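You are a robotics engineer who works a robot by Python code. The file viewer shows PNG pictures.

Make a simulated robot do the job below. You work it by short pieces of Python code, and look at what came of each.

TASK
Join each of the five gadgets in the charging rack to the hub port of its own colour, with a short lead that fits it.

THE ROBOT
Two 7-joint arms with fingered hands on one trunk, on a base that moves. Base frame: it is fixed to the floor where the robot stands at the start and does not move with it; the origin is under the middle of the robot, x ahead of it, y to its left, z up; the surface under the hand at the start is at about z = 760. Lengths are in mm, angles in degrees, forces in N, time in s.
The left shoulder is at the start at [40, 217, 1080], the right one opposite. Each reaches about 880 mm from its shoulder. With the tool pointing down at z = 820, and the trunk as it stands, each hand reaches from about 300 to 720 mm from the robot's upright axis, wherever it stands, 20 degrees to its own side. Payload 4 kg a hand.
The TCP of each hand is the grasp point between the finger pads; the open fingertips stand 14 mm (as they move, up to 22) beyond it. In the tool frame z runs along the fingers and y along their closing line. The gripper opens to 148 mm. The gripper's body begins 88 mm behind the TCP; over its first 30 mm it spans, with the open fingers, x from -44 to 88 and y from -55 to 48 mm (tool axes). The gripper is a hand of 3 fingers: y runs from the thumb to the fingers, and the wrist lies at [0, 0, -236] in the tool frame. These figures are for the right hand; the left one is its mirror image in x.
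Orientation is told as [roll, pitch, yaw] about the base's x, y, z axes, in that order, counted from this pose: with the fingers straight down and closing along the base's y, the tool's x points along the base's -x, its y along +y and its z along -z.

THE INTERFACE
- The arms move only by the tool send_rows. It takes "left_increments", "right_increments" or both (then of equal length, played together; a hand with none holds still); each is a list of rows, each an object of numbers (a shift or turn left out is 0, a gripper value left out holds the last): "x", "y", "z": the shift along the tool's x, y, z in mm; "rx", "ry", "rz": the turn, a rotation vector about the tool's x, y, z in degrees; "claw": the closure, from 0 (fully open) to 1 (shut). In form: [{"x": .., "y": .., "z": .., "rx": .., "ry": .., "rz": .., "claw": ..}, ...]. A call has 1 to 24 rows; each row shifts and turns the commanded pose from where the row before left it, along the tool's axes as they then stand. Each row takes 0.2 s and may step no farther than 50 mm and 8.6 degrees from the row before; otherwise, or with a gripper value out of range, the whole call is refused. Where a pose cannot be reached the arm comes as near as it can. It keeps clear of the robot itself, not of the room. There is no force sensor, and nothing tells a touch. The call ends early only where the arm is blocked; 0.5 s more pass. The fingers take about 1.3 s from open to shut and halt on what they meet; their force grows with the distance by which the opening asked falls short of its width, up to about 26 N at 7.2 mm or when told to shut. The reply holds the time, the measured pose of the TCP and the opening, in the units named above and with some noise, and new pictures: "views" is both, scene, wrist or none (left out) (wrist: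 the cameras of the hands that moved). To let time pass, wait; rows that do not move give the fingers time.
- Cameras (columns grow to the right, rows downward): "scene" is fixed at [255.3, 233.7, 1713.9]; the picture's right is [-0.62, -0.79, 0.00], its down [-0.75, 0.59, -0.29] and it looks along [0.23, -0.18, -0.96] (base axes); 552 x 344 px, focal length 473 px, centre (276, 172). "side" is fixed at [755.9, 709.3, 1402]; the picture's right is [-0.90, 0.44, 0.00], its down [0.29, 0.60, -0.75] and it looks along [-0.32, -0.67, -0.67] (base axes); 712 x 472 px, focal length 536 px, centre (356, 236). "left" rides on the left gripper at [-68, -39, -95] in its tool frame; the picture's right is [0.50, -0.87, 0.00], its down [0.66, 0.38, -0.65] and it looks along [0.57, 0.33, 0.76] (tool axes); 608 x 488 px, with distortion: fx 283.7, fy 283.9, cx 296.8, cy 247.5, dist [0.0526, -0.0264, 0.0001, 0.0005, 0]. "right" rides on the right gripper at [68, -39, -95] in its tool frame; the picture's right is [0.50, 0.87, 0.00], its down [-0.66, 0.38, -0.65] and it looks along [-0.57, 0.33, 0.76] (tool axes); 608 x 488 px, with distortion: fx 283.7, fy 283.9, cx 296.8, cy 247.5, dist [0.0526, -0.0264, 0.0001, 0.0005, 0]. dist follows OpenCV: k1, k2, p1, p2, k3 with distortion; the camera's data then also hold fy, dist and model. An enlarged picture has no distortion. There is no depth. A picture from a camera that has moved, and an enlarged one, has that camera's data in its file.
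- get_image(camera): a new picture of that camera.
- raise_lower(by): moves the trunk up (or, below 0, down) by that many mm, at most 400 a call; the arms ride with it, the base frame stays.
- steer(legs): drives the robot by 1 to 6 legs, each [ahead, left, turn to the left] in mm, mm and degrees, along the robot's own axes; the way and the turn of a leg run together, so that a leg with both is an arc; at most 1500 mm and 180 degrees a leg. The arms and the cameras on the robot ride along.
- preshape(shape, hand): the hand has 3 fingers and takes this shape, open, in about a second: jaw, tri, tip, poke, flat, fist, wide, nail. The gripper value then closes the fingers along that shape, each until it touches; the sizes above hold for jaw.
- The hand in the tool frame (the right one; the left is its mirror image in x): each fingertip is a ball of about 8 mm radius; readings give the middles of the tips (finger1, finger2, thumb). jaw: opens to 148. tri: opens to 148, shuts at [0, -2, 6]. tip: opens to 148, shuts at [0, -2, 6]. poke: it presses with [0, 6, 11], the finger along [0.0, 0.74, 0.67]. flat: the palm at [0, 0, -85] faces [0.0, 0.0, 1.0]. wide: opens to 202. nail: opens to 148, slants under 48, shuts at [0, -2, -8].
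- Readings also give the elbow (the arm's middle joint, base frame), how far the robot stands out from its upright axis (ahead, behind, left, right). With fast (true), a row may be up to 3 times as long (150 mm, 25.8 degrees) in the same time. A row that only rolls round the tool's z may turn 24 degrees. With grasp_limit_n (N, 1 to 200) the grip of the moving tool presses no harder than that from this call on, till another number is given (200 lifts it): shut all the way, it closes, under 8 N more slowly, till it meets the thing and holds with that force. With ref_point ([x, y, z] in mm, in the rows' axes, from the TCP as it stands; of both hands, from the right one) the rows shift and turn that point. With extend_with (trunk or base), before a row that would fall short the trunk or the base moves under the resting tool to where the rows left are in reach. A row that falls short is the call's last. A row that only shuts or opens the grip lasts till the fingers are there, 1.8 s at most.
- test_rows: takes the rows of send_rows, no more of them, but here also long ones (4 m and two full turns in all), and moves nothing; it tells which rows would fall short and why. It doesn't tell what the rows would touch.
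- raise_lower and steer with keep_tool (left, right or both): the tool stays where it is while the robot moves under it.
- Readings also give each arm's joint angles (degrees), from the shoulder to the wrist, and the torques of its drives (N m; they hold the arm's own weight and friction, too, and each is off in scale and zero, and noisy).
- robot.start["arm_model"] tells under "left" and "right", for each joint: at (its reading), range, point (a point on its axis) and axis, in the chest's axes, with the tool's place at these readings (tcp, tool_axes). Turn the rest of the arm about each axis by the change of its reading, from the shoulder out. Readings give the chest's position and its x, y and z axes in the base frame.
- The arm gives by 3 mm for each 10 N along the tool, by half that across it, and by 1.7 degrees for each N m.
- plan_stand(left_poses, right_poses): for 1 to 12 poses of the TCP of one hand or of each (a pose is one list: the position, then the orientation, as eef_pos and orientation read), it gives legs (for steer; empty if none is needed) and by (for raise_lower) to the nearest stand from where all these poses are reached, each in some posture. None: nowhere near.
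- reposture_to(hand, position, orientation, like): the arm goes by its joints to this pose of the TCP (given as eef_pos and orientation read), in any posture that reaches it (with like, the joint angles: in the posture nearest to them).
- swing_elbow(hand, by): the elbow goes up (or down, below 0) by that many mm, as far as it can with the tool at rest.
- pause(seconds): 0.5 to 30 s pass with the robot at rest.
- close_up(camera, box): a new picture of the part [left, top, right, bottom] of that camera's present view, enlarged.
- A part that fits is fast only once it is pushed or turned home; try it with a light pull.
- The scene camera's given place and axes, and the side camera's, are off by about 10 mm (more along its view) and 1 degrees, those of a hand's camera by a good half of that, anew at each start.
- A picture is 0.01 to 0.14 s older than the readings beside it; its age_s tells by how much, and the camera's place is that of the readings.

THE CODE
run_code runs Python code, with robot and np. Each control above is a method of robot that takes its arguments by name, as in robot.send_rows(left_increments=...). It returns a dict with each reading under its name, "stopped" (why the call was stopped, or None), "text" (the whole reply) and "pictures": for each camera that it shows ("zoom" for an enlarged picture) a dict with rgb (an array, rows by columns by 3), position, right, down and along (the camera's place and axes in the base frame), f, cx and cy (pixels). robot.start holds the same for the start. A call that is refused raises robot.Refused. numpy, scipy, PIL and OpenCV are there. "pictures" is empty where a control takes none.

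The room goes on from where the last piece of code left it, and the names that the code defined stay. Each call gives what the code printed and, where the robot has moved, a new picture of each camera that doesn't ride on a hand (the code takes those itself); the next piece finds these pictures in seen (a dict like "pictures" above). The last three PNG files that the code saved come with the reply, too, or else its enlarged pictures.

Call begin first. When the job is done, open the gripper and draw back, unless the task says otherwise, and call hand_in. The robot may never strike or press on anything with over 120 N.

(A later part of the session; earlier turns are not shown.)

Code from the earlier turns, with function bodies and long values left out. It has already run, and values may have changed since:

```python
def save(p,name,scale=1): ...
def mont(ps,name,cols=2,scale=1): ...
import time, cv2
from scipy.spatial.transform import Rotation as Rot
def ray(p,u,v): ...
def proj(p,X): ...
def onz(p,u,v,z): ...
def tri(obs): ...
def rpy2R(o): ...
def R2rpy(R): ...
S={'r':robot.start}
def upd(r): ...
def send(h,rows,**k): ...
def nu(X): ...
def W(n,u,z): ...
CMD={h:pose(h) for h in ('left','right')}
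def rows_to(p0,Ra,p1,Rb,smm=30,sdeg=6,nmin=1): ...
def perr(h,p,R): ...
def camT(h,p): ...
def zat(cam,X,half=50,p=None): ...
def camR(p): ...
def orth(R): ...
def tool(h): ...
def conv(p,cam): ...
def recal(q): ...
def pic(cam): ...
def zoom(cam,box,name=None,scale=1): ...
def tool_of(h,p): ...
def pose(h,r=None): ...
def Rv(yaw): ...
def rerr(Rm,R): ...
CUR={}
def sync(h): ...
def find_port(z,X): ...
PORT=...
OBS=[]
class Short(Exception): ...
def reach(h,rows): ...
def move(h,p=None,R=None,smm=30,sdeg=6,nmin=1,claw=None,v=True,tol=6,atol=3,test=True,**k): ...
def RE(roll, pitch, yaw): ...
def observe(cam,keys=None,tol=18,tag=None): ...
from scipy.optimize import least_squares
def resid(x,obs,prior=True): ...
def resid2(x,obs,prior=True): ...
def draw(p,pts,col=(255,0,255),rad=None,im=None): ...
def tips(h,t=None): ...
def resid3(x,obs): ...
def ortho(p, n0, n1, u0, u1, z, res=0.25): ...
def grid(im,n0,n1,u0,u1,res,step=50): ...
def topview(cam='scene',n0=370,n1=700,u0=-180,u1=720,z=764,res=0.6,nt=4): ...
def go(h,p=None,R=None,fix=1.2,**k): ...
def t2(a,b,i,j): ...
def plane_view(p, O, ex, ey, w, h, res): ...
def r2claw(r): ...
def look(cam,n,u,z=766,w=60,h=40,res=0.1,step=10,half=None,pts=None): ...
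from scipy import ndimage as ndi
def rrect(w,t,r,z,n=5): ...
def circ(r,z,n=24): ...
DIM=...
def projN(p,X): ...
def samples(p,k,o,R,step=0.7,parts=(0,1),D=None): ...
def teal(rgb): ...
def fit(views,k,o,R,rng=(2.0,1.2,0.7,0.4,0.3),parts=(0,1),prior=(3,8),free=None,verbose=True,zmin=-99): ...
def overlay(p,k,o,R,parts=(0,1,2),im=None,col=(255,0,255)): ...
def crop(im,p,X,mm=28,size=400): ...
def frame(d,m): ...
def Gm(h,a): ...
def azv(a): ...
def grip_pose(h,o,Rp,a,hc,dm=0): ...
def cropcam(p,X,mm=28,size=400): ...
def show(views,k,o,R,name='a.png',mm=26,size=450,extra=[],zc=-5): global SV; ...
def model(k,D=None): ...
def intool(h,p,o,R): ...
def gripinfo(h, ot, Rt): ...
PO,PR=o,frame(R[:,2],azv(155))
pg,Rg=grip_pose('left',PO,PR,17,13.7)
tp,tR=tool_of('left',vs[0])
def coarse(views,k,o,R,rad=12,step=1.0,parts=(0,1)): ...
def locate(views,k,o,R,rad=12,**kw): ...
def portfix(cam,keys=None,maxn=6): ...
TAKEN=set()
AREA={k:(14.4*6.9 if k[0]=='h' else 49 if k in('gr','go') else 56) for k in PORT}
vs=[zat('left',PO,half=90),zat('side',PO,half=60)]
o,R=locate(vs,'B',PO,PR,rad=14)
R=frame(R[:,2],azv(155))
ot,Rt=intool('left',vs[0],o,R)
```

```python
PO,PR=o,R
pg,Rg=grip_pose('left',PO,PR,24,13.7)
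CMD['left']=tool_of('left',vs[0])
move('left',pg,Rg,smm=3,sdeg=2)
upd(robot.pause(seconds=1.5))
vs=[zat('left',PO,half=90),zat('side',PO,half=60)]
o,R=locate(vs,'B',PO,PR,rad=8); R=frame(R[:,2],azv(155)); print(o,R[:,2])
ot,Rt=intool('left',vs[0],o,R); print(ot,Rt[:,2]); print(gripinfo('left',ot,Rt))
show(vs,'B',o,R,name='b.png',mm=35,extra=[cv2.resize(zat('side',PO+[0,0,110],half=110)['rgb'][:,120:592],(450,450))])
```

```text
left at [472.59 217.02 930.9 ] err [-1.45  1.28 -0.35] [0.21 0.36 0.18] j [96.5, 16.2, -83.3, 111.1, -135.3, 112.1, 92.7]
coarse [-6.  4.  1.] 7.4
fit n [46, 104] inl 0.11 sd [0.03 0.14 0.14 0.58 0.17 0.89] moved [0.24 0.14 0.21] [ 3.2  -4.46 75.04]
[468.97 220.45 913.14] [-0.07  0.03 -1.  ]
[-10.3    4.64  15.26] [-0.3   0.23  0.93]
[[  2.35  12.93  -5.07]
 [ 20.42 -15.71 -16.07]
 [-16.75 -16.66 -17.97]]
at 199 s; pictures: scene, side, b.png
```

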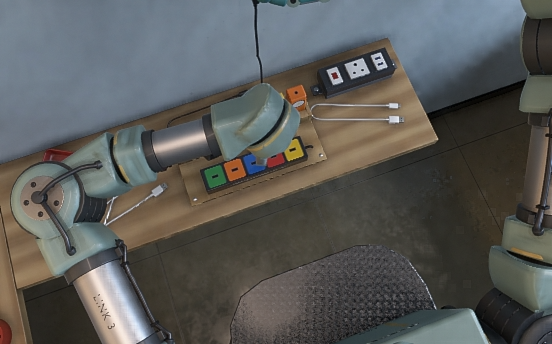

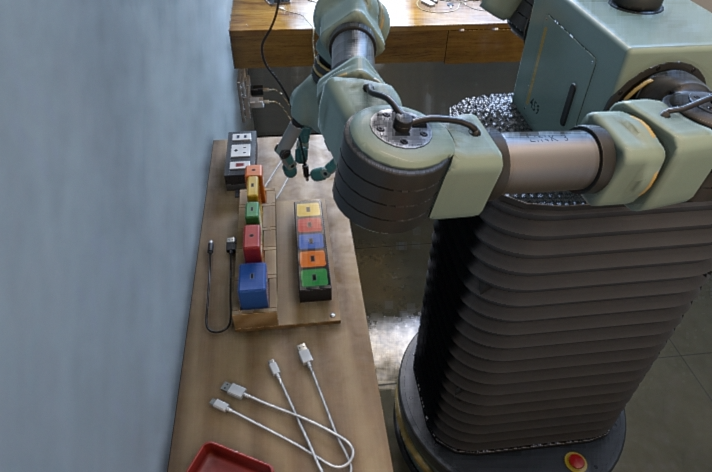

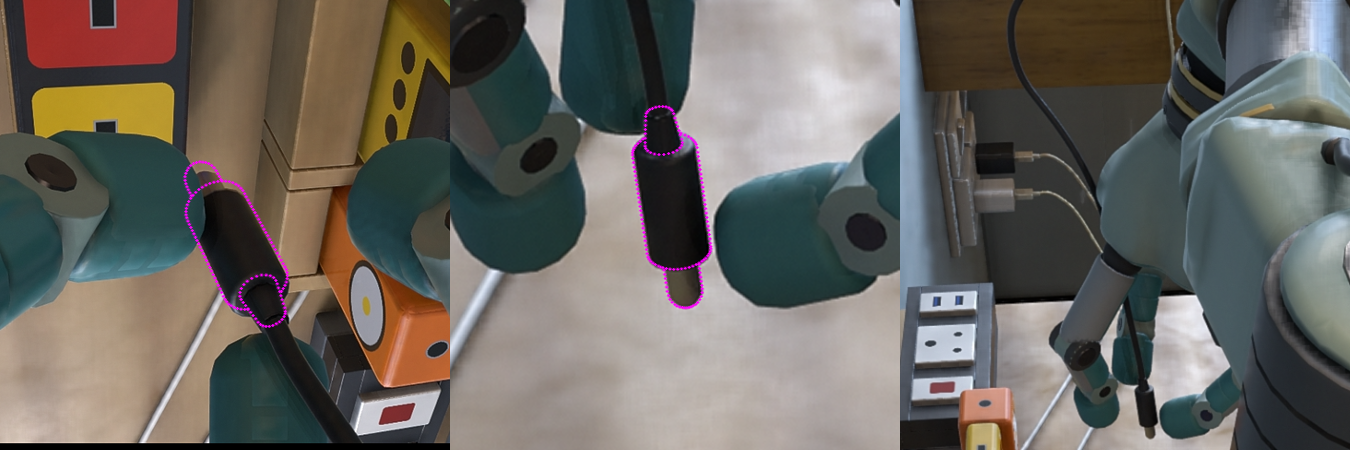

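```python
def fit(views,k,o,R,rng=(2.0,1.2,0.7,0.4,0.3),parts=(0,1),prior=(3,8),verbose=True,zmin=-99,slack=0.0):
    np.random.seed(0); o0,Rp=o.copy(),R.copy()
    pre=[]; off=np.zeros((len(views),3))
    for p in views:
        s=p['f']/np.linalg.norm(o-p['position']); g=cv2.GaussianBlur(np.sqrt(p['rgb'].astype('float32')+8)*16,(0,0),max(0.8,0.07*s))
        tm=ndi.binary_opening(teal(cv2.GaussianBlur(np.ascontiguousarray(p['rgb']),(0,0),1.5)),iterations=2)
        pre.append((s,g,tm))
    for rr in rng:
        meas=[]
        for iv,(p,(s,g,tm)) in enumerate(zip(views,pre)):
            oo=o+off[iv]
            sm=[q for q in samples(p,k,oo,R,parts=parts) if q[0][2]>zmin]
            if not sm: continue
            X=np.array([q[0] for q in sm]); N=np.array([q[1] for q in sm]); uv=projN(p,X@R.T+oo)
            cen=projN(p,np.array([[0,0,np.clip(x[2],-15,4)] for x in X])@R.T+oo)
            ts=np.arange(-int(rr*s+2),int(rr*s+2)+1,1.0); Q=uv[:,None]+ts[None,:,None]*N[:,None]
            prof=cv2.remap(g,Q[...,0].astype('float32'),Q[...,1].astype('float32'),cv2.INTER_LINEAR,borderMode=cv2.BORDER_REPLICATE)
            gr=np.linalg.norm(np.gradient(prof,axis=1),axis=2); sc=gr*np.exp(-0.5*(ts/(rr*s*0.9+1))**2); j=sc[:,1:-1].argmax(1)+1
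            ii=np.arange(len(j)); a,b,c=gr[ii,j-1],gr[ii,j],gr[ii,j+1]; dj=np.clip(0.5*(a-c)/np.minimum(a-2*b+c,-1e-6),-.5,.5)
            sg=np.sign(((cen-uv)*N).sum(1)); ins=uv+N*sg[:,None]*0.5*s
            H,Wd=tm.shape; ok=(uv[:,0]>3)&(uv[:,0]<Wd-4)&(uv[:,1]>3)&(uv[:,1]<H-4)
            ok&=~tm[np.clip(ins[:,1].astype(int),0,H-1),np.clip(ins[:,0].astype(int),0,Wd-1)]
            ok&=(b*max(1,0.07*s)>2.0)&(b>=a)&(b>=c)
            w=np.clip(b*max(1,0.07*s)/8,0,1)*np.array([1.0 if q[2]!=1 else 0.7 for q in sm])*min(1,(s/8)**0.5)
            meas.append((iv,p,s,X[ok],N[ok],(uv+N*(ts[j]+dj)[:,None])[ok],w[ok]))
        nv=len(views)-1 if slack else 0
        def res(x,raw=False):
            R2=Rot.from_rotvec(np.radians(x[3:6])).as_matrix()@R; o2=o+x[:3]
            of=np.vstack([np.zeros((1,3)),x[6:].reshape(-1,3)]) if nv else off
            out=[(1 if raw else w/0.1)*((projN(p,X@R2.T+o2+of[iv])-Y)*N).sum(1)/s for iv,p,s,X,N,Y,w in meas]
            if raw: return out
            ex=[(o2-o0)/prior[0],rerr(R2,Rp)/prior[1]]
            if k=='B': ex.append([x[3:6]@R[:,2]*10])
            if nv: ex.append(x[6:]/slack)
            return np.concatenate(out+ex)
        so=least_squares(res,np.r_[np.zeros(6),off[1:].ravel()[:3*nv]],loss='cauchy',f_scale=max(1.0,rr*2.5)); x=so.x; rr_=res(x,True)
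        o=o+x[:3]; R=Rot.from_rotvec(np.radians(x[3:6])).as_matrix()@R
        if nv: off[1:]=x[6:].reshape(-1,3)
    if verbose:
        J=so.jac; sd=np.sqrt(np.diag(np.linalg.inv(J.T@J+1e-9*np.eye(len(x)))))[:6]
        print('fit n',[len(m[3]) for m in meas],'inl',[round(float(np.mean(abs(r)<0.15)),2) for r in rr_],'sd',sd,'moved',o-o0,rerr(R,Rp),('off',off[1:].round(1).tolist()) if nv else '')
    return o,R
PO,PR=o,R
pg,Rg=grip_pose('left',PO,PR,21,13.7)
CMD['left']=tool_of('left',vs[0])
move('left',pg,Rg,smm=2,sdeg=1)
upd(robot.pause(seconds=1.5))
vs=[zat('left',PO,half=90),zat('side',PO,half=60)]
o,R=locate(vs,'B',PO,PR,rad=6); R=frame(R[:,2],azv(155)); print(o,R[:,2])
ot,Rt=intool('left',vs[0],o,R); print(ot,Rt[:,2]); print(gripinfo('left',ot,Rt))
show(vs,'B',o,R,name='b.png',mm=30)
```

```text
left at [466.41 220.45 931.69] err [-2.06 -0.33 -0.86] [-0.07 -0.41  0.22] j [95.4, 17.9, -81.4, 112.2, -133.8, 111.6, 92.8]
coarse [-2. -3. -3.] 10.6
fit n [109, 115] inl [0.8, 0.35] sd [0.03 0.09 0.1  0.33 0.17 0.1 ] moved [0.14 0.69 0.29] [-0.31 -0.33  0.  ] 
[467.11 218.14 910.44] [-0.07  0.02 -1.  ]
[-3.07  3.75 21.  ] [-0.31  0.18  0.93]
[[ -0.72  21.16  -8.39]
 [ 16.93  -7.64 -19.64]
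 [-20.28  -8.72 -19.84]]
at 202 s; pictures: scene, side, b.png
```

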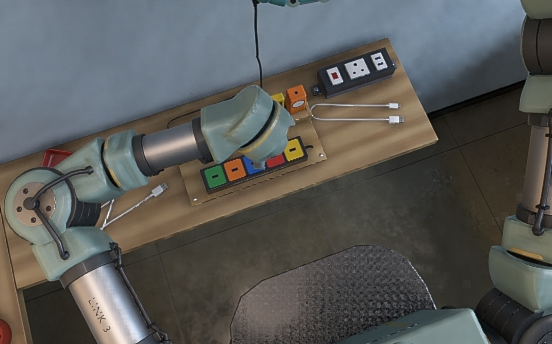

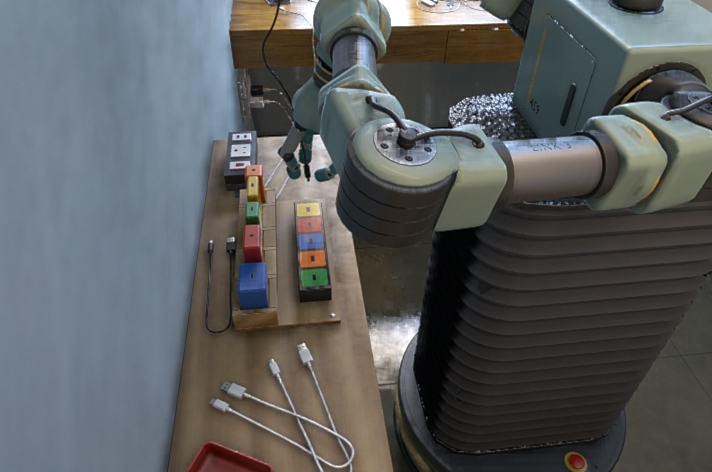

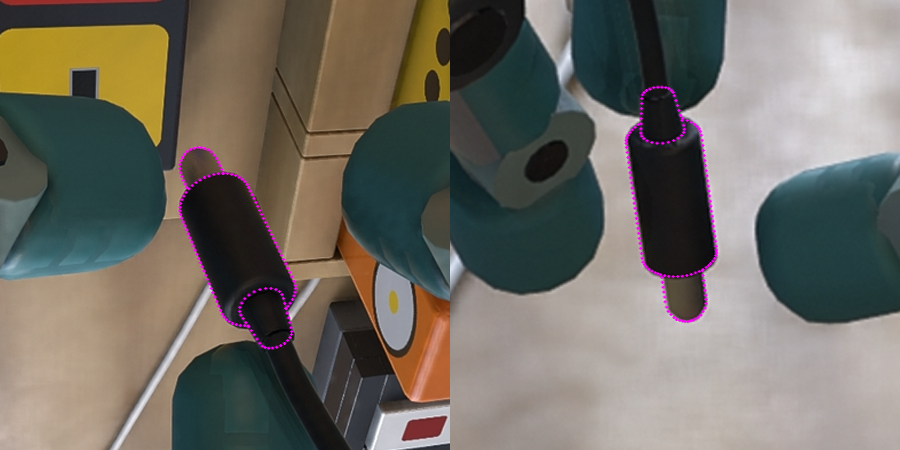

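```python
def shift(h,d,**k):
    k.setdefault('v',False); k.setdefault('smm',3); return move(h,CMD[h][0]+np.array(d,float),test=False,**k)
def claw(h,c,lim=None,wait=0):
    r=send(h,[{'claw':float(c)}]+[{}]*wait,**({'grasp_limit_n':lim} if lim else {})); print(h,'width',r[h+'_gripper_width'],r[h+'_fingertips']); return r
shift('left',R@[1.4,-1.2,1.8])
PO,PR=o,R
claw('left',1.0,6,wait=4)
vs=[zat('left',PO,half=90),zat('side',PO,half=60)]
o,R=locate(vs,'B',PO,PR,rad=5); R=frame(R[:,2],azv(155)); print(o,R[:,2])
ot,Rt=intool('left',vs[0],o,R); print(ot,Rt[:,2]); print(gripinfo('left',ot,Rt))
show(vs,'B',o,R,name='b.png',mm=30)
```

```text
left width 4.2 [[-6.9, 3.9, 6.1], [9.2, 4.8, 5.6], [-0.4, -9.9, 5.7]]
coarse [ 5. -1. -1.] 2.3
fit n [29, 51] inl [0.69, 0.65] sd [0.04 0.16 0.16 0.36 0.24 0.1 ] moved [1.01 0.15 0.6 ] [-7.77 -5.81  0.58] 
[473.12 217.28 910.04] [ 0.03 -0.11 -0.99]
[ 0.66  0.05 21.52] [-0.14  0.18  0.97]
[[  0.63  11.58 -13.24]
 [  9.76  -1.46 -15.87]
 [ -7.74  -0.6  -17.03]]
at 204 s; pictures: scene, side, b.png
```

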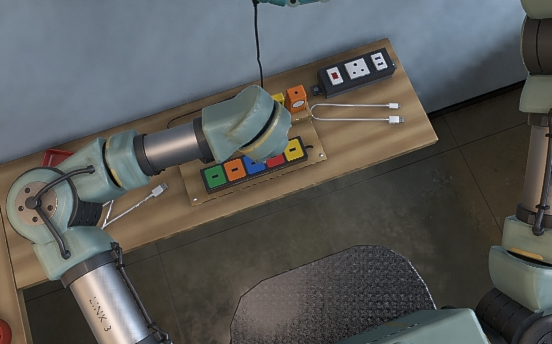

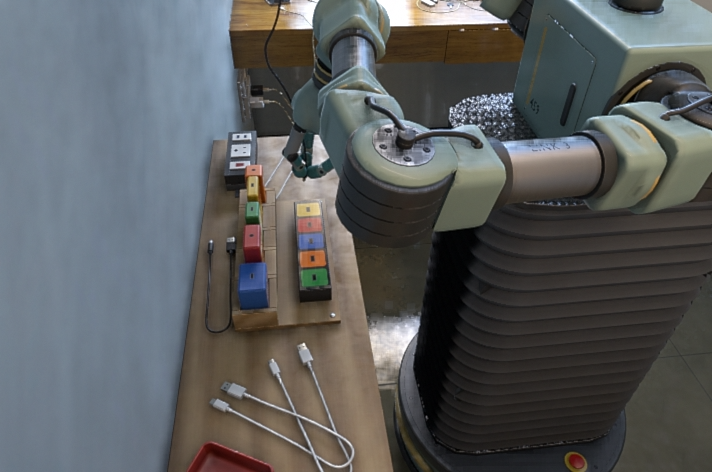

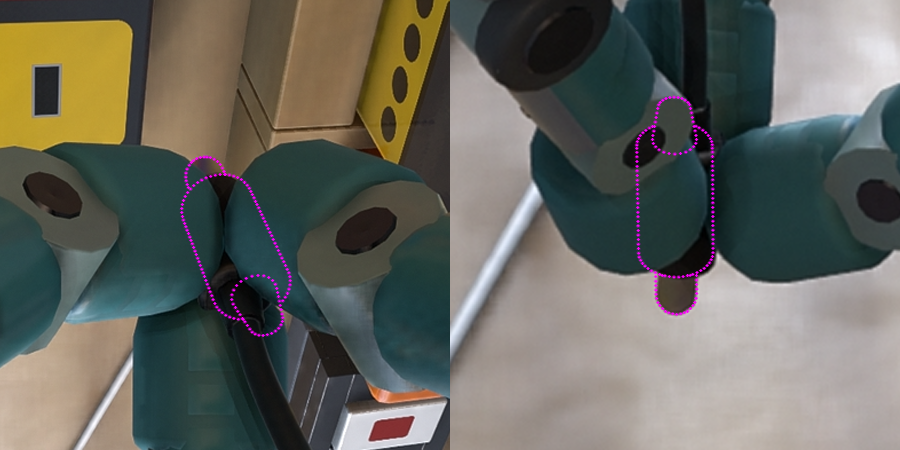

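```python
def init2(vs_,a,b,L,m):
    # a: tip end in both views, b: a point farther back on the axis
    X1,e1=tri([(vs_[0],*a[0]),(vs_[1],*a[1])]); X2,e2=tri([(vs_[0],*b[0]),(vs_[1],*b[1])]); print(X1,e1,X2,e2,np.linalg.norm(X1-X2))
    d=(X1-X2)/np.linalg.norm(X1-X2); return X1-d*L,frame(d,m)
o,R=init2(SV,[(204,172),(226,297)],[(222,290),(245,140)],7.25,azv(155))
vs=[zat('left',o,half=60),zat('side',o,half=60)]
o,R=fit(vs,'B',o,R,rng=(1,.7,.5,.4),parts=(0,1,2)); R=frame(R[:,2],azv(155)); print(o,R[:,2])
ot,Rt=intool('left',vs[0],o,R); print(ot,Rt[:,2]); print(gripinfo('left',ot,Rt))
show(vs,'B',o,R,name='b.png',mm=22,size=600)
mont(SV,'a.png')
```

```text
[473.34 216.91 902.54] [0.03, 0.03] [469.4  218.12 928.05] [0.55, 0.55] 25.846321280264956
fit n [41, 43] inl [0.71, 0.67] sd [0.04 0.13 0.15 0.23 0.13 0.11] moved [-0.11  0.38  0.76] [-2.64 -1.43 -0.33] 
[472.12 217.63 910.46] [ 0.18 -0.09 -0.98]
[-0.06  0.58 20.82] [-0.08  0.05  1.  ]
[[ -0.43   8.91 -13.97]
 [  8.39  -4.5  -15.64]
 [ -9.14  -3.51 -15.58]]
at 204 s; pictures: b.png, a.png
```

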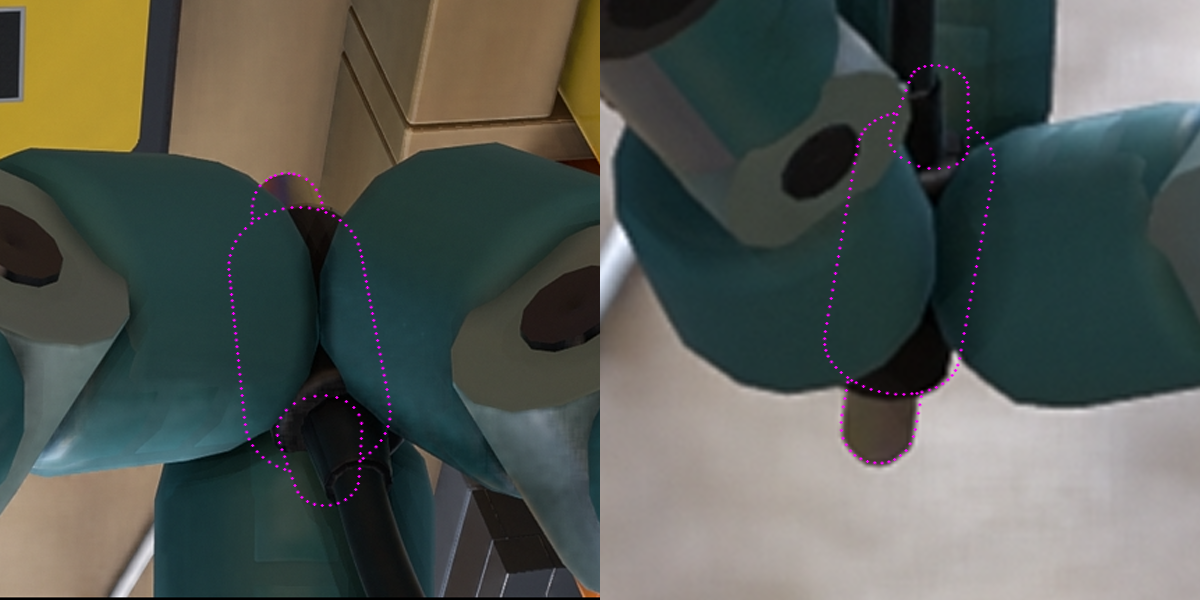

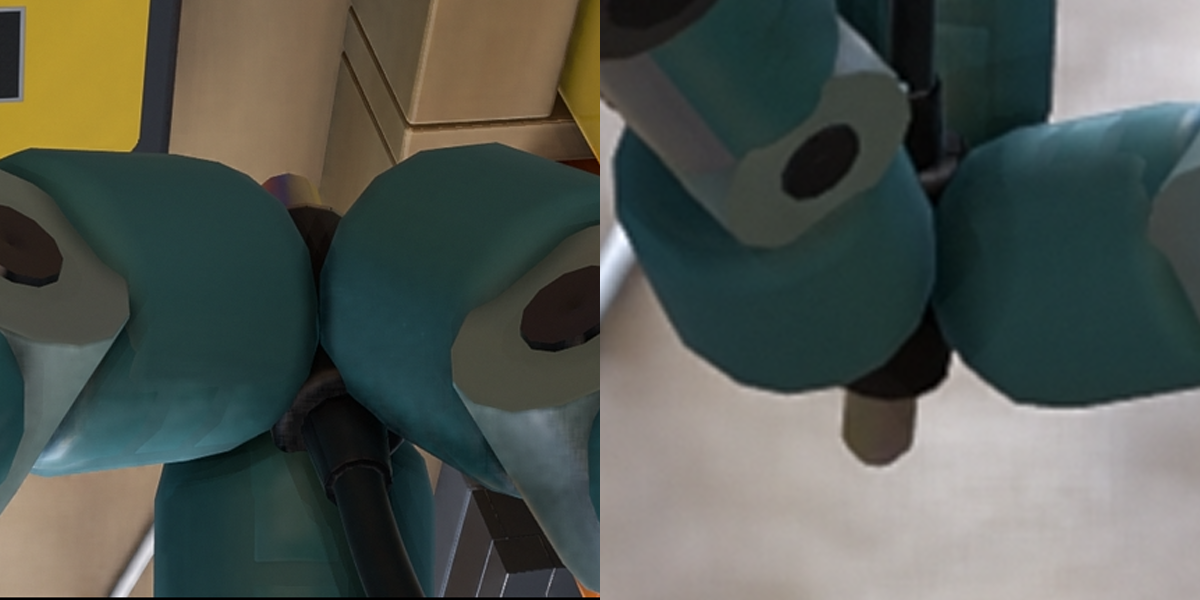

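```python
claw('left',1.0,15,wait=3)
vs=[zat('left',o,half=60),zat('side',o,half=60)]
o,R=fit(vs,'B',o,R,rng=(1.5,1,.7,.5,.4)); R=frame(R[:,2],azv(155)); print(o,R[:,2])
ot,Rt=intool('left',vs[0],o,R); print(ot,Rt[:,2]); print(gripinfo('left',ot,Rt))
show(vs,'B',o,R,name='b.png',mm=22,size=400)
HELD={'left':('B',ot,Rt)}
def move2(pl,Rl,pr,Rr,smm=20,sdeg=5):
    sync('left');sync('right')
    n=max(len(rows_to(*CMD['left'],np.array(pl,float),Rl,smm,sdeg)),len(rows_to(*CMD['right'],np.array(pr,float),Rr,smm,sdeg)))
    a=rows_to(*CMD['left'],np.array(pl,float),Rl,1e4,1e3,n); b=rows_to(*CMD['right'],np.array(pr,float),Rr,1e4,1e3,n)
    m=min(n,24)
    t=robot.test_rows(left_increments=rows_to(*CMD['left'],np.array(pl,float),Rl,1e4,1e3,m),right_increments=rows_to(*CMD['right'],np.array(pr,float),Rr,1e4,1e3,m))['text']
    if 'every row is in reach' not in t: raise Short('not moved: '+t)
    for i in range(0,n,24):
        r=upd(robot.send_rows(left_increments=a[i:i+24],right_increments=b[i:i+24]))
        if r['stopped'] or 'short' in r['text']: sync('left');sync('right'); raise Short(r['text'][:500])
    sync('left');sync('right')
    for h,p in (('left',pl),('right',pr)): print(h,CUR[h][0],'j',S['r'][h+'_joint angles'],S['r'][h+'_gripper_width'])
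move2((470,320,1010),Rv(90),(490,100,1190),RE(50,0,90),smm=15)
move2((480,330,1200),Rv(60),(490,100,1100),RE(40,0,90),smm=15)
```

```text
left width 6.1 [[-5.8, 3.8, 5.8], [7.3, 5.7, 5.4], [-0.1, -10.1, 5.2]]
fit n [14, 39] inl [0.86, 0.54] sd [0.09 0.19 0.18 0.57 0.68 0.18] moved [ 0.61 -0.5   0.35] [-1.82 -0.97 -0.23] 
[472.73 217.13 910.81] [ 0.19 -0.12 -0.97]
[ 0.67  0.3  20.69] [-0.04  0.06  1.  ]
[[  0.18   8.28 -14.4 ]
 [  8.44  -2.04 -15.21]
 [ -8.92  -3.57 -16.01]]
left [ 470.54  320.35 1009.2 ] j [110.8, 25.9, -89.0, 97.9, -111.0, 119.7, 32.7] 6.1
right [ 487.96   98.96 1190.94] j [104.2, 42.3, -61.5, 83.6, -83.8, 106.3, 23.8] 15.9
left [ 481.44  329.53 1199.37] j [135.8, 16.2, -103.4, 65.8, -102.4, 138.3, -31.8] 4.5
right [ 491.5   101.62 1099.04] j [99.9, 43.7, -67.1, 92.6, -90.2, 103.6, 25.7] 15.9
at 213 s; pictures: scene, side, b.png
```

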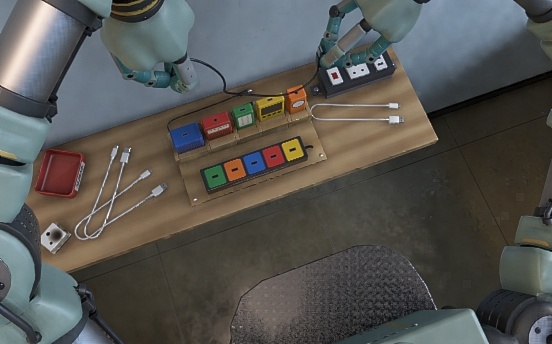

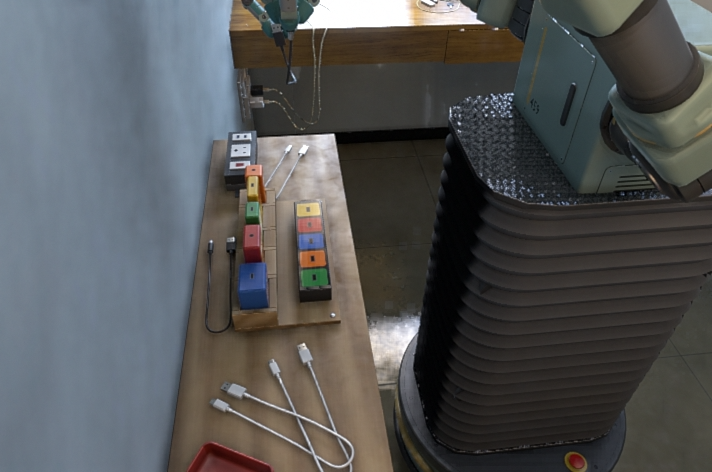

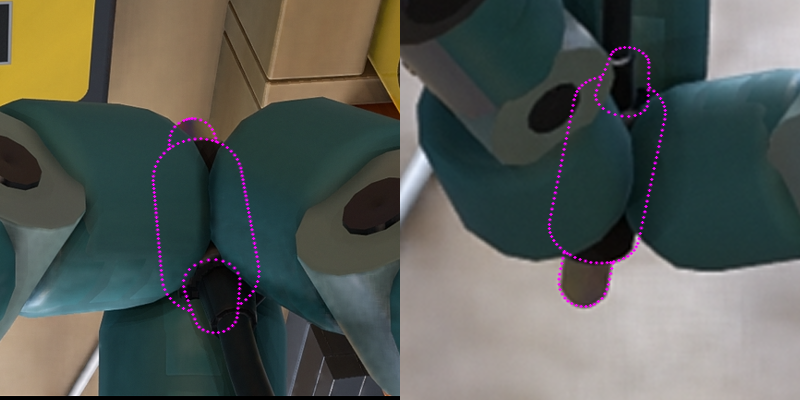

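```python
go('right',(485,195,1010),RE(30,0,90),smm=15,fix=5)
claw('right',r2claw(35),wait=2)
go('right',(470,90,1030),RE(25,0,90),smm=20,fix=5)
upd(robot.pause(seconds=5))
a=zat('side',(480,250,1000),half=120); b=zat('scene',(480,250,1000),half=90); c=pic('right'); d=zat('left',tool('left')[0],half=130)
mont([a,b,c,d],'a.png')
```

```text
right at [ 486.4   195.83 1010.47] err [1.4  0.83 0.47] [-0.14 -0.1  -0.26] j [96.1, 31.8, -73.4, 99.8, -100.8, 95.9, 41.9]
right width 53.9 [[30.0, 17.8, 6.3], [-31.5, 17.7, 6.6], [-0.2, -34.9, 5.4]]
right at [ 469.69   89.32 1028.38] err [-0.31 -0.68 -1.62] [ 0.11 -0.09  0.26] j [101.5, 44.2, -75.9, 102.2, -98.3, 105.4, 29.5]
at 226 s; pictures: scene, side, a.png
```

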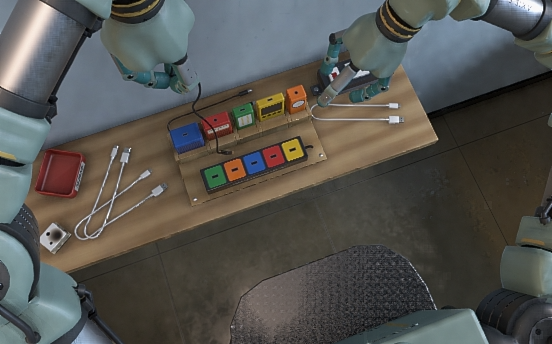

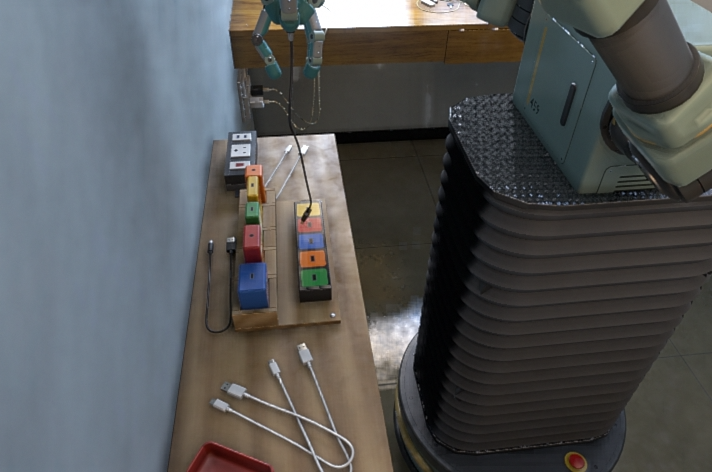

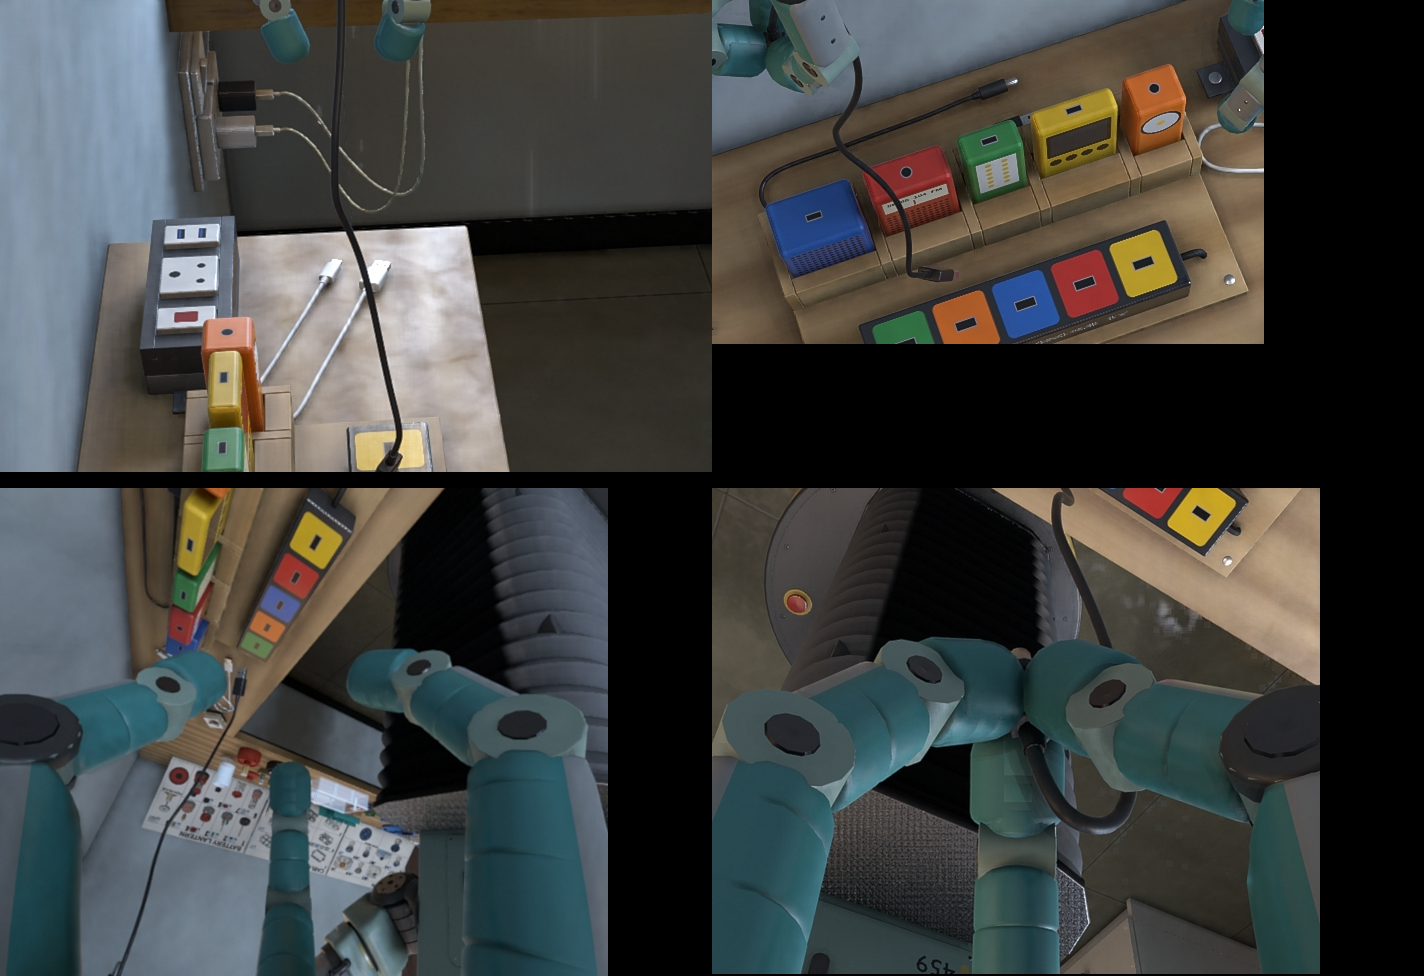

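```python
X,e=tri([(a,390,465),(b,935-712,275)]); print(X,e)
def peek(X,cams,mm=28,size=450,name='a.png'):
    global SV,VS
    VS=[]
    for c in cams:
        p=pic(c); d=(np.array(X)-p['position'])@p['along']
        VS.append(zat(c,X,half=max(p['rgb'].shape[1]/12,1.35*mm*p['f']/d),p=p))
    SV=[cropcam(p,X,mm,size) for p in VS]
    if name: mont(SV,name,cols=min(3,len(SV)))
    return VS
peek(X,['side','scene','right']);
```

```text
[471.38 294.78 896.45] [0.49, 0.49]
at 226 s; pictures: a.png
```

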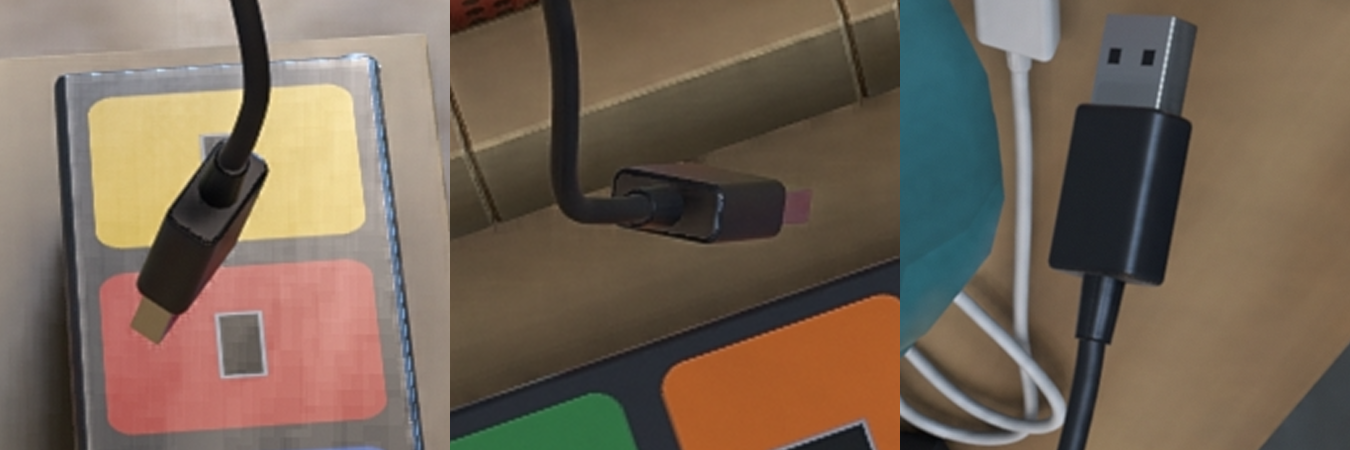

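```python
def score(views,k,o,R,blur=0.3,parts=(0,1)):
    tot=0
    for p in views:
        s=p['f']/np.linalg.norm(o-p['position']); key=('g',blur)
        if key not in p or p[key][2]!=p['rgb'].shape+(round(p['f'],2),):
            sg=max(1,blur*s); g=cv2.GaussianBlur(np.sqrt(p['rgb'].astype('float32')+8)*16,(0,0),sg)
            p[key]=(cv2.Sobel(g,cv2.CV_32F,1,0)/8*sg,cv2.Sobel(g,cv2.CV_32F,0,1)/8*sg,p['rgb'].shape+(round(p['f'],2),))
        gx,gy,_=p[key]; sm=samples(p,k,o,R,step=1.5,parts=parts); H,Wd=gx.shape[:2]
        uv=np.round(projN(p,np.array([q[0] for q in sm])@R.T+o)).astype(int); N=np.array([q[1] for q in sm])
        i,j=np.clip(uv[:,1],0,H-1),np.clip(uv[:,0],0,Wd-1); a,b=gx[i,j],gy[i,j]
        tot+=np.mean(np.minimum(np.linalg.norm(a*N[:,:1]+b*N[:,1:],axis=1),14)-0.7*np.minimum(np.linalg.norm(a*N[:,1:]-b*N[:,:1],axis=1),14))
    return tot/len(views)
def init_clicks(k,tip,rear,views=None,tw=range(0,180,20)):
    """tip, rear: dicts view index -> pixel in SV"""
    views=views or VS
    X1,e1=tri([(SV[i],*c) for i,c in tip.items()]); X2,e2=tri([(SV[i],*c) for i,c in rear.items()]); print(X1,e1,X2,e2,np.linalg.norm(X1-X2))
    D=DIM[k]; d=(X1-X2)/np.linalg.norm(X1-X2); o=(X1+X2)/2+d*(D['bl']-D['ml'])/2
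    return twist_search(views,k,o,d,tw)
def twist_search(views,k,o,d,tw=range(0,180,20)):
    best=[]
    for t in (tw if k!='B' else [0]):
        R=frame(d,azv(t)); oo,RR=fit(views,k,o,R,rng=(2,1.2,.7),verbose=False,prior=(3,12)); best.append((score(views,k,oo,RR,0.15),t,oo,RR))
    best.sort(key=lambda b:-b[0]); print([(round(b[0],1),b[1]) for b in best[:4]])
    return fit(views,k,best[0][2],best[0][3],rng=(1,.6,.4,.3),slack=0.7)
def azel(v): return np.round([np.degrees(np.arctan2(v[1],v[0])),np.degrees(np.arcsin(v[2]/np.linalg.norm(v)))],1)
t0=time.time()
VS=VS[::-1]; SV=SV[::-1]
o,R=init_clicks('A',{0:(250,22),2:(168,305),1:(325,203)},{0:(205,277),2:(218,195),1:(215,205)})
print(o,'d',azel(R[:,2]),'m',azel(R[:,1]),time.time()-t0)
show(VS,'A',o,R)
```

```text
[478.37 282.61 874.69] [0.92, 0.91, 1.19] [471.73 295.89 903.17] [0.73, 0.79, 0.71] 32.11258302402601
[(np.float64(9.0), 120), (np.float64(9.0), 140), (np.float64(8.9), 160), (np.float64(4.4), 100)]
fit n [129, 115, 131] inl [0.92, 0.87, 0.95] sd [0.04 0.42 0.3  0.16 0.1  0.17] moved [-0.16  1.   -0.48] [-0.43 -0.18 -0.39] ('off', [[0.4, -1.2, 0.2], [0.7, -0.2, 0.1]])
[475.72 288.39 885.4 ] d [-62.1 -62.4] m [151.  -23.6] 6.193771839141846
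at 226 s; pictures: a.png
```

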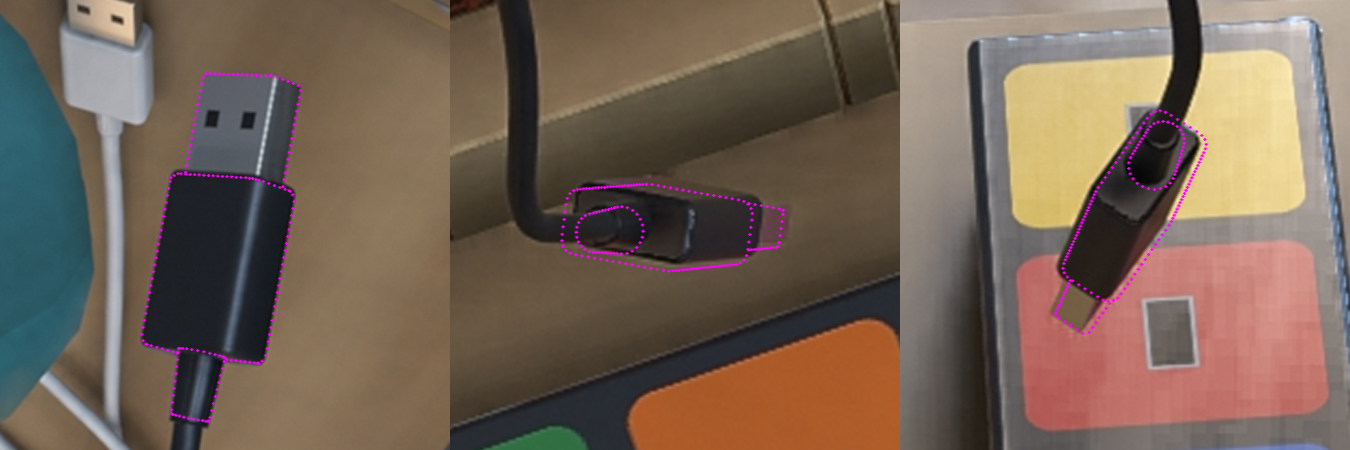

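```python
def carry(h,o,R,p1,R1,**k):
    p0,Ra=tool(h); go(h,p1,R1,**k); p2,Rb=CUR[h]
    dz=Rot.from_rotvec([0,0,np.radians(R2rpy(Rb)[2]-R2rpy(Ra)[2])]).as_matrix()
    return p2+dz@(o-p0),dz@R
o,R=carry('left',o,R,(460,260,1245),Rv(140),smm=10,sdeg=5,fix=5)
upd(robot.pause(seconds=6))
print(o)
peek(o,['right','scene','side'],mm=40)
```

```text
left at [ 460.91  259.09 1246.68] err [ 0.91 -0.91  1.68] [-0.36 -0.03 -0.09] j [138.9, 4.4, -101.9, 51.8, -107.0, 149.3, 40.6]
[502.44 247.28 932.16]
at 237 s; pictures: scene, side, a.png
```

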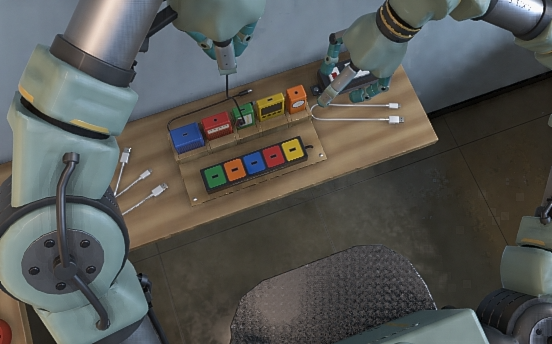

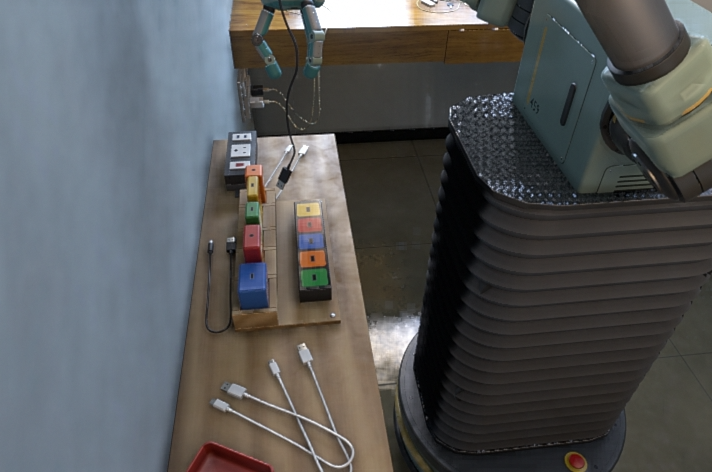

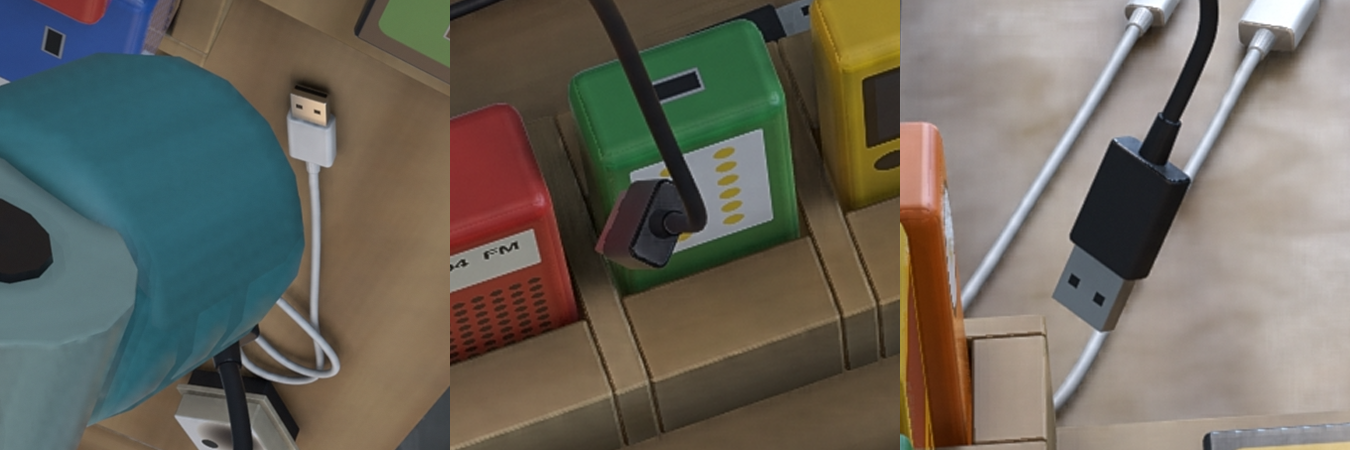

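```python
vs=VS[1:][::-1]
o,R=locate(vs,'A',o,R,rad=10,prior=(3,12)); print(o,'d',azel(R[:,2]),'m',azel(R[:,1]))
PO,PR=o,R
pg,Rg=grip_pose('right',PO,PR,0,13.5); print(pg,R2rpy(Rg),'wrist',pg-Rg[:,2]*236)
bk=azv(azel(R[:,1])[0])
go('right',pg+bk*55,Rg,smm=20)
vs=peek(PO,['right','side','scene'],name=None)
o,R=locate(vs[:2],'A',o,R,rad=5,slack=0.7); print(o,'d',azel(R[:,2]),'m',azel(R[:,1]))
show(vs,'A',o,R)
```

```text
coarse [ 3.  7. -1.] 8.9
fit n [131, 120] inl [0.6, 0.86] sd [0.03 0.04 0.05 0.32 0.14 0.43] moved [ 0.24 -0.23 -0.63] [ 1.73 -0.43  0.86] 
[505.68 254.05 930.53] d [ 21.6 -61.4] m [-128.5  -25.3]
[497.01 250.62 947.65] [-24.5  -15.17  81.74] wrist [ 392.07  209.06 1154.91]
right at [462.48 206.09 948.16] err [-0.29 -1.49  0.51] [ 0.13 -0.03 -0.02] j [100.8, 24.4, -86.9, 125.4, -138.2, 103.0, 81.8]
coarse [ 1. -1.  1.] 7.7
fit n [163, 138] inl [0.77, 0.71] sd [0.15 0.31 0.2  0.33 0.11 0.33] moved [ 0.74 -0.57  0.5 ] [ 0.01  0.26 -3.77] ('off', [[-0.6, -0.1, -1.3]])
[507.42 252.49 932.02] d [ 18.  -61.7] m [-132.3  -25.1]
at 242 s; pictures: scene, side, a.png
```

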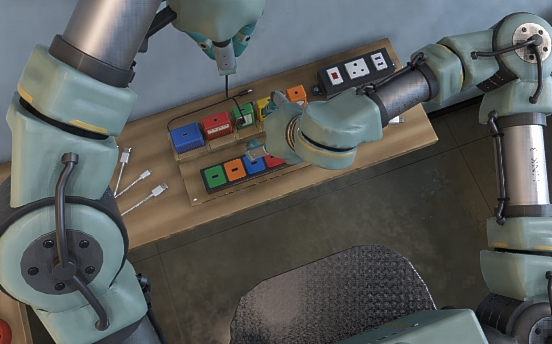

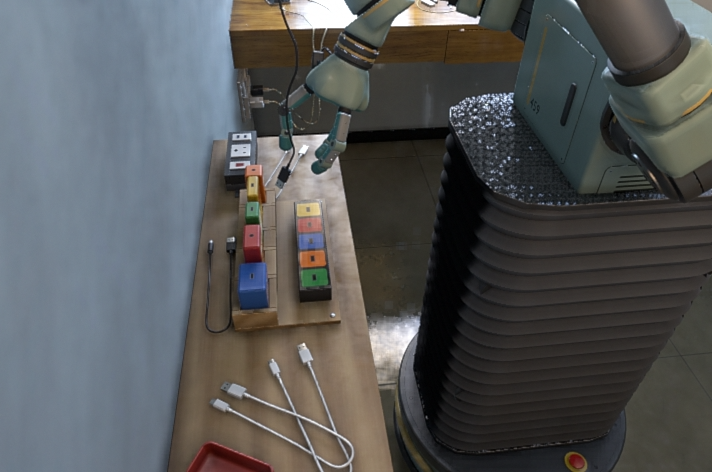

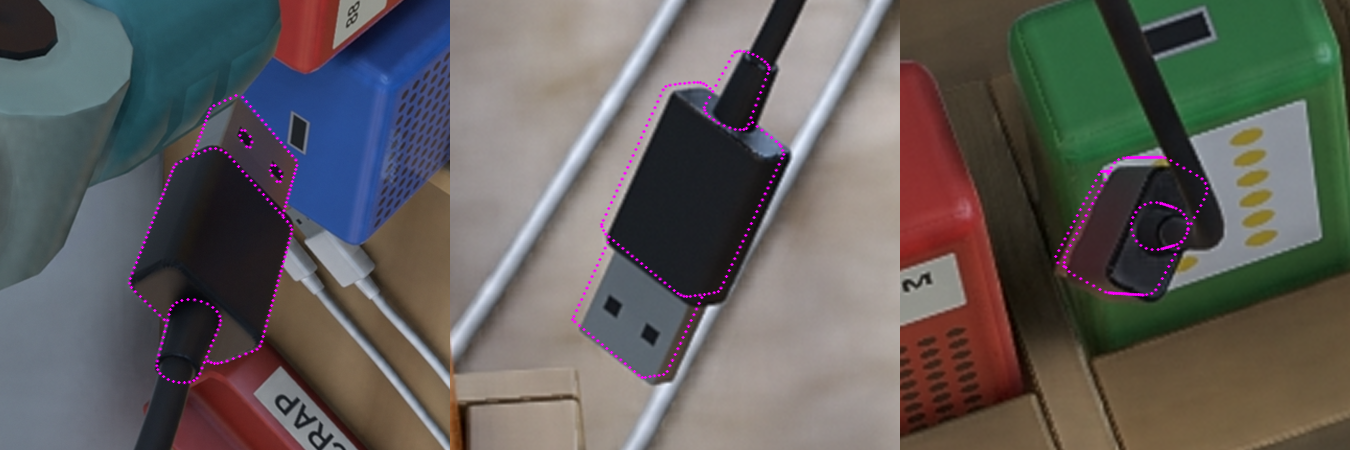

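```python
def report(h,vs,o,R):
    ot,Rt=intool(h,vs[0],o,R); g=gripinfo(h,ot,Rt)
    print('o',o,'d',azel(R[:,2]),'m',azel(R[:,1]),'| tool',ot,'rot',rerr(Rt,Gm(h,0)),'| tips mid',g.mean(0)); return ot,Rt
def step_in(h,k,o,R,vs,a,hc,other,r=None,dm=0,keepR=False):
    pg,Rg=grip_pose(h,o,R,a,hc,dm); CMD[h]=tool_of(h,vs[0])
    if keepR: pg=pg+Rg[:,2]*6-CMD[h][1][:,2]*6; Rg=CMD[h][1]
    move(h,pg,Rg,smm=8,sdeg=3,v=False)
    if r: send(h,[{'claw':r2claw(r)}])
    upd(robot.pause(seconds=1))
    vs=peek(o,[h]+other,name=None)
    o,R=locate(vs,k,o,R,rad=6,slack=0.7); report(h,vs,o,R); show(vs,k,o,R)
    return o,R,vs
o,R,vs=step_in('right','A',o,R,vs,0,13.5,['side'],r=23)
```

```text
coarse [ 2.  3. -4.] 6.5
fit n [165, 59] inl [0.82, 0.64] sd [0.11 0.27 0.29 0.29 0.12 0.26] moved [-1.28 -3.    3.42] [-0.2  -0.33  2.13] ('off', [[1.0, -0.1, -6.1]])
o [508.15 252.49 931.44] d [ 19.6 -61.4] m [-130.   -25.2] | tool [-0.82 -0.79 20.17] rot [-0.18 -0.91 -2.07] | tips mid [ -0.33   1.08 -14.15]
at 247 s; pictures: scene, side, a.png
```

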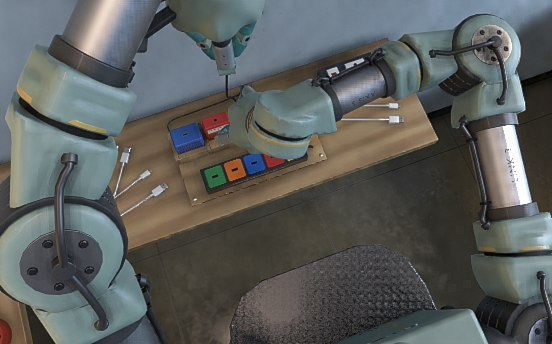

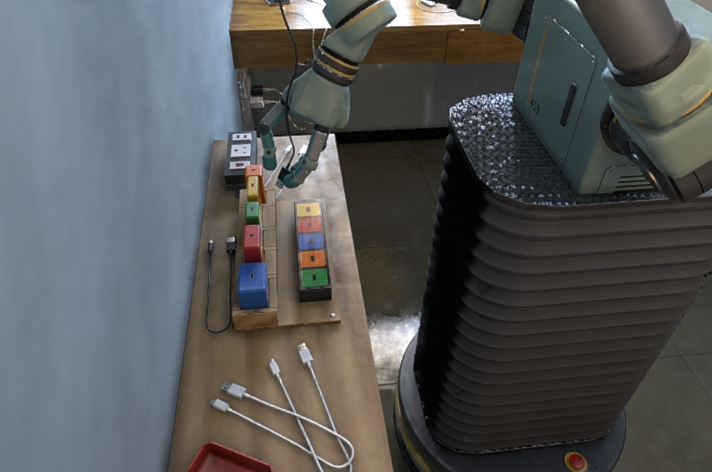

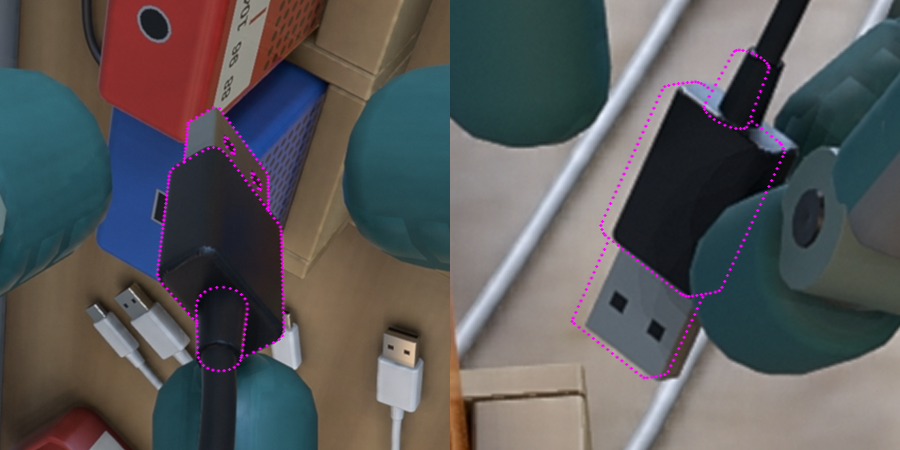

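```python
claw('right',1.0,6,wait=3)
vs=peek(o,['right','side'],name=None,mm=24)
o,R=fit(vs,'A',o,R,rng=(2,1.5,1,.6,.4),slack=0.7); report('right',vs,o,R); show(vs,'A',o,R,mm=22)
claw('right',1.0,15,wait=3)
vs=peek(o,['right','side'],name=None,mm=24)
o,R=fit(vs,'A',o,R,rng=(1.5,1,.6,.4),slack=0.7); report('right',vs,o,R); show(vs,'A',o,R,name='b.png',mm=22)
```

```text
right width 5.2 [[9.9, 4.9, 5.7], [-10.1, 4.2, 5.1], [0.6, -7.4, 5.1]]
fit n [25, 18] inl [0.72, 0.61] sd [0.19 0.45 0.5  1.11 0.42 1.34] moved [-0.17  0.02 -1.29] [13.44 -0.94 -3.06] ('off', [[-0.0, -0.2, 0.3]])
o [507.97 252.51 930.15] d [ 35.  -54.3] m [-138.2  -35.5] | tool [-0.39 -0.18 21.24] rot [ -0.98 -11.68   6.55] | tips mid [ -2.29  -1.69 -15.71]
right width 5.8 [[9.0, 4.3, 4.8], [-9.3, 3.5, 5.4], [-0.1, -7.2, 3.6]]
fit n [22, 29] inl [0.64, 0.69] sd [0.22 0.46 0.52 1.05 0.34 0.98] moved [0.18 0.34 0.98] [ 5.02  2.62 -4.4 ] ('off', [[-0.4, 0.2, -0.3]])
o [508.15 252.85 931.13] d [ 38.3 -53.4] m [-146.7  -36.5] | tool [-1.01 -0.63 20.5 ] rot [ -2.77 -13.45  13.27] | tips mid [ -2.83  -1.32 -15.64]
at 250 s; pictures: scene, side, a.png, b.png
```

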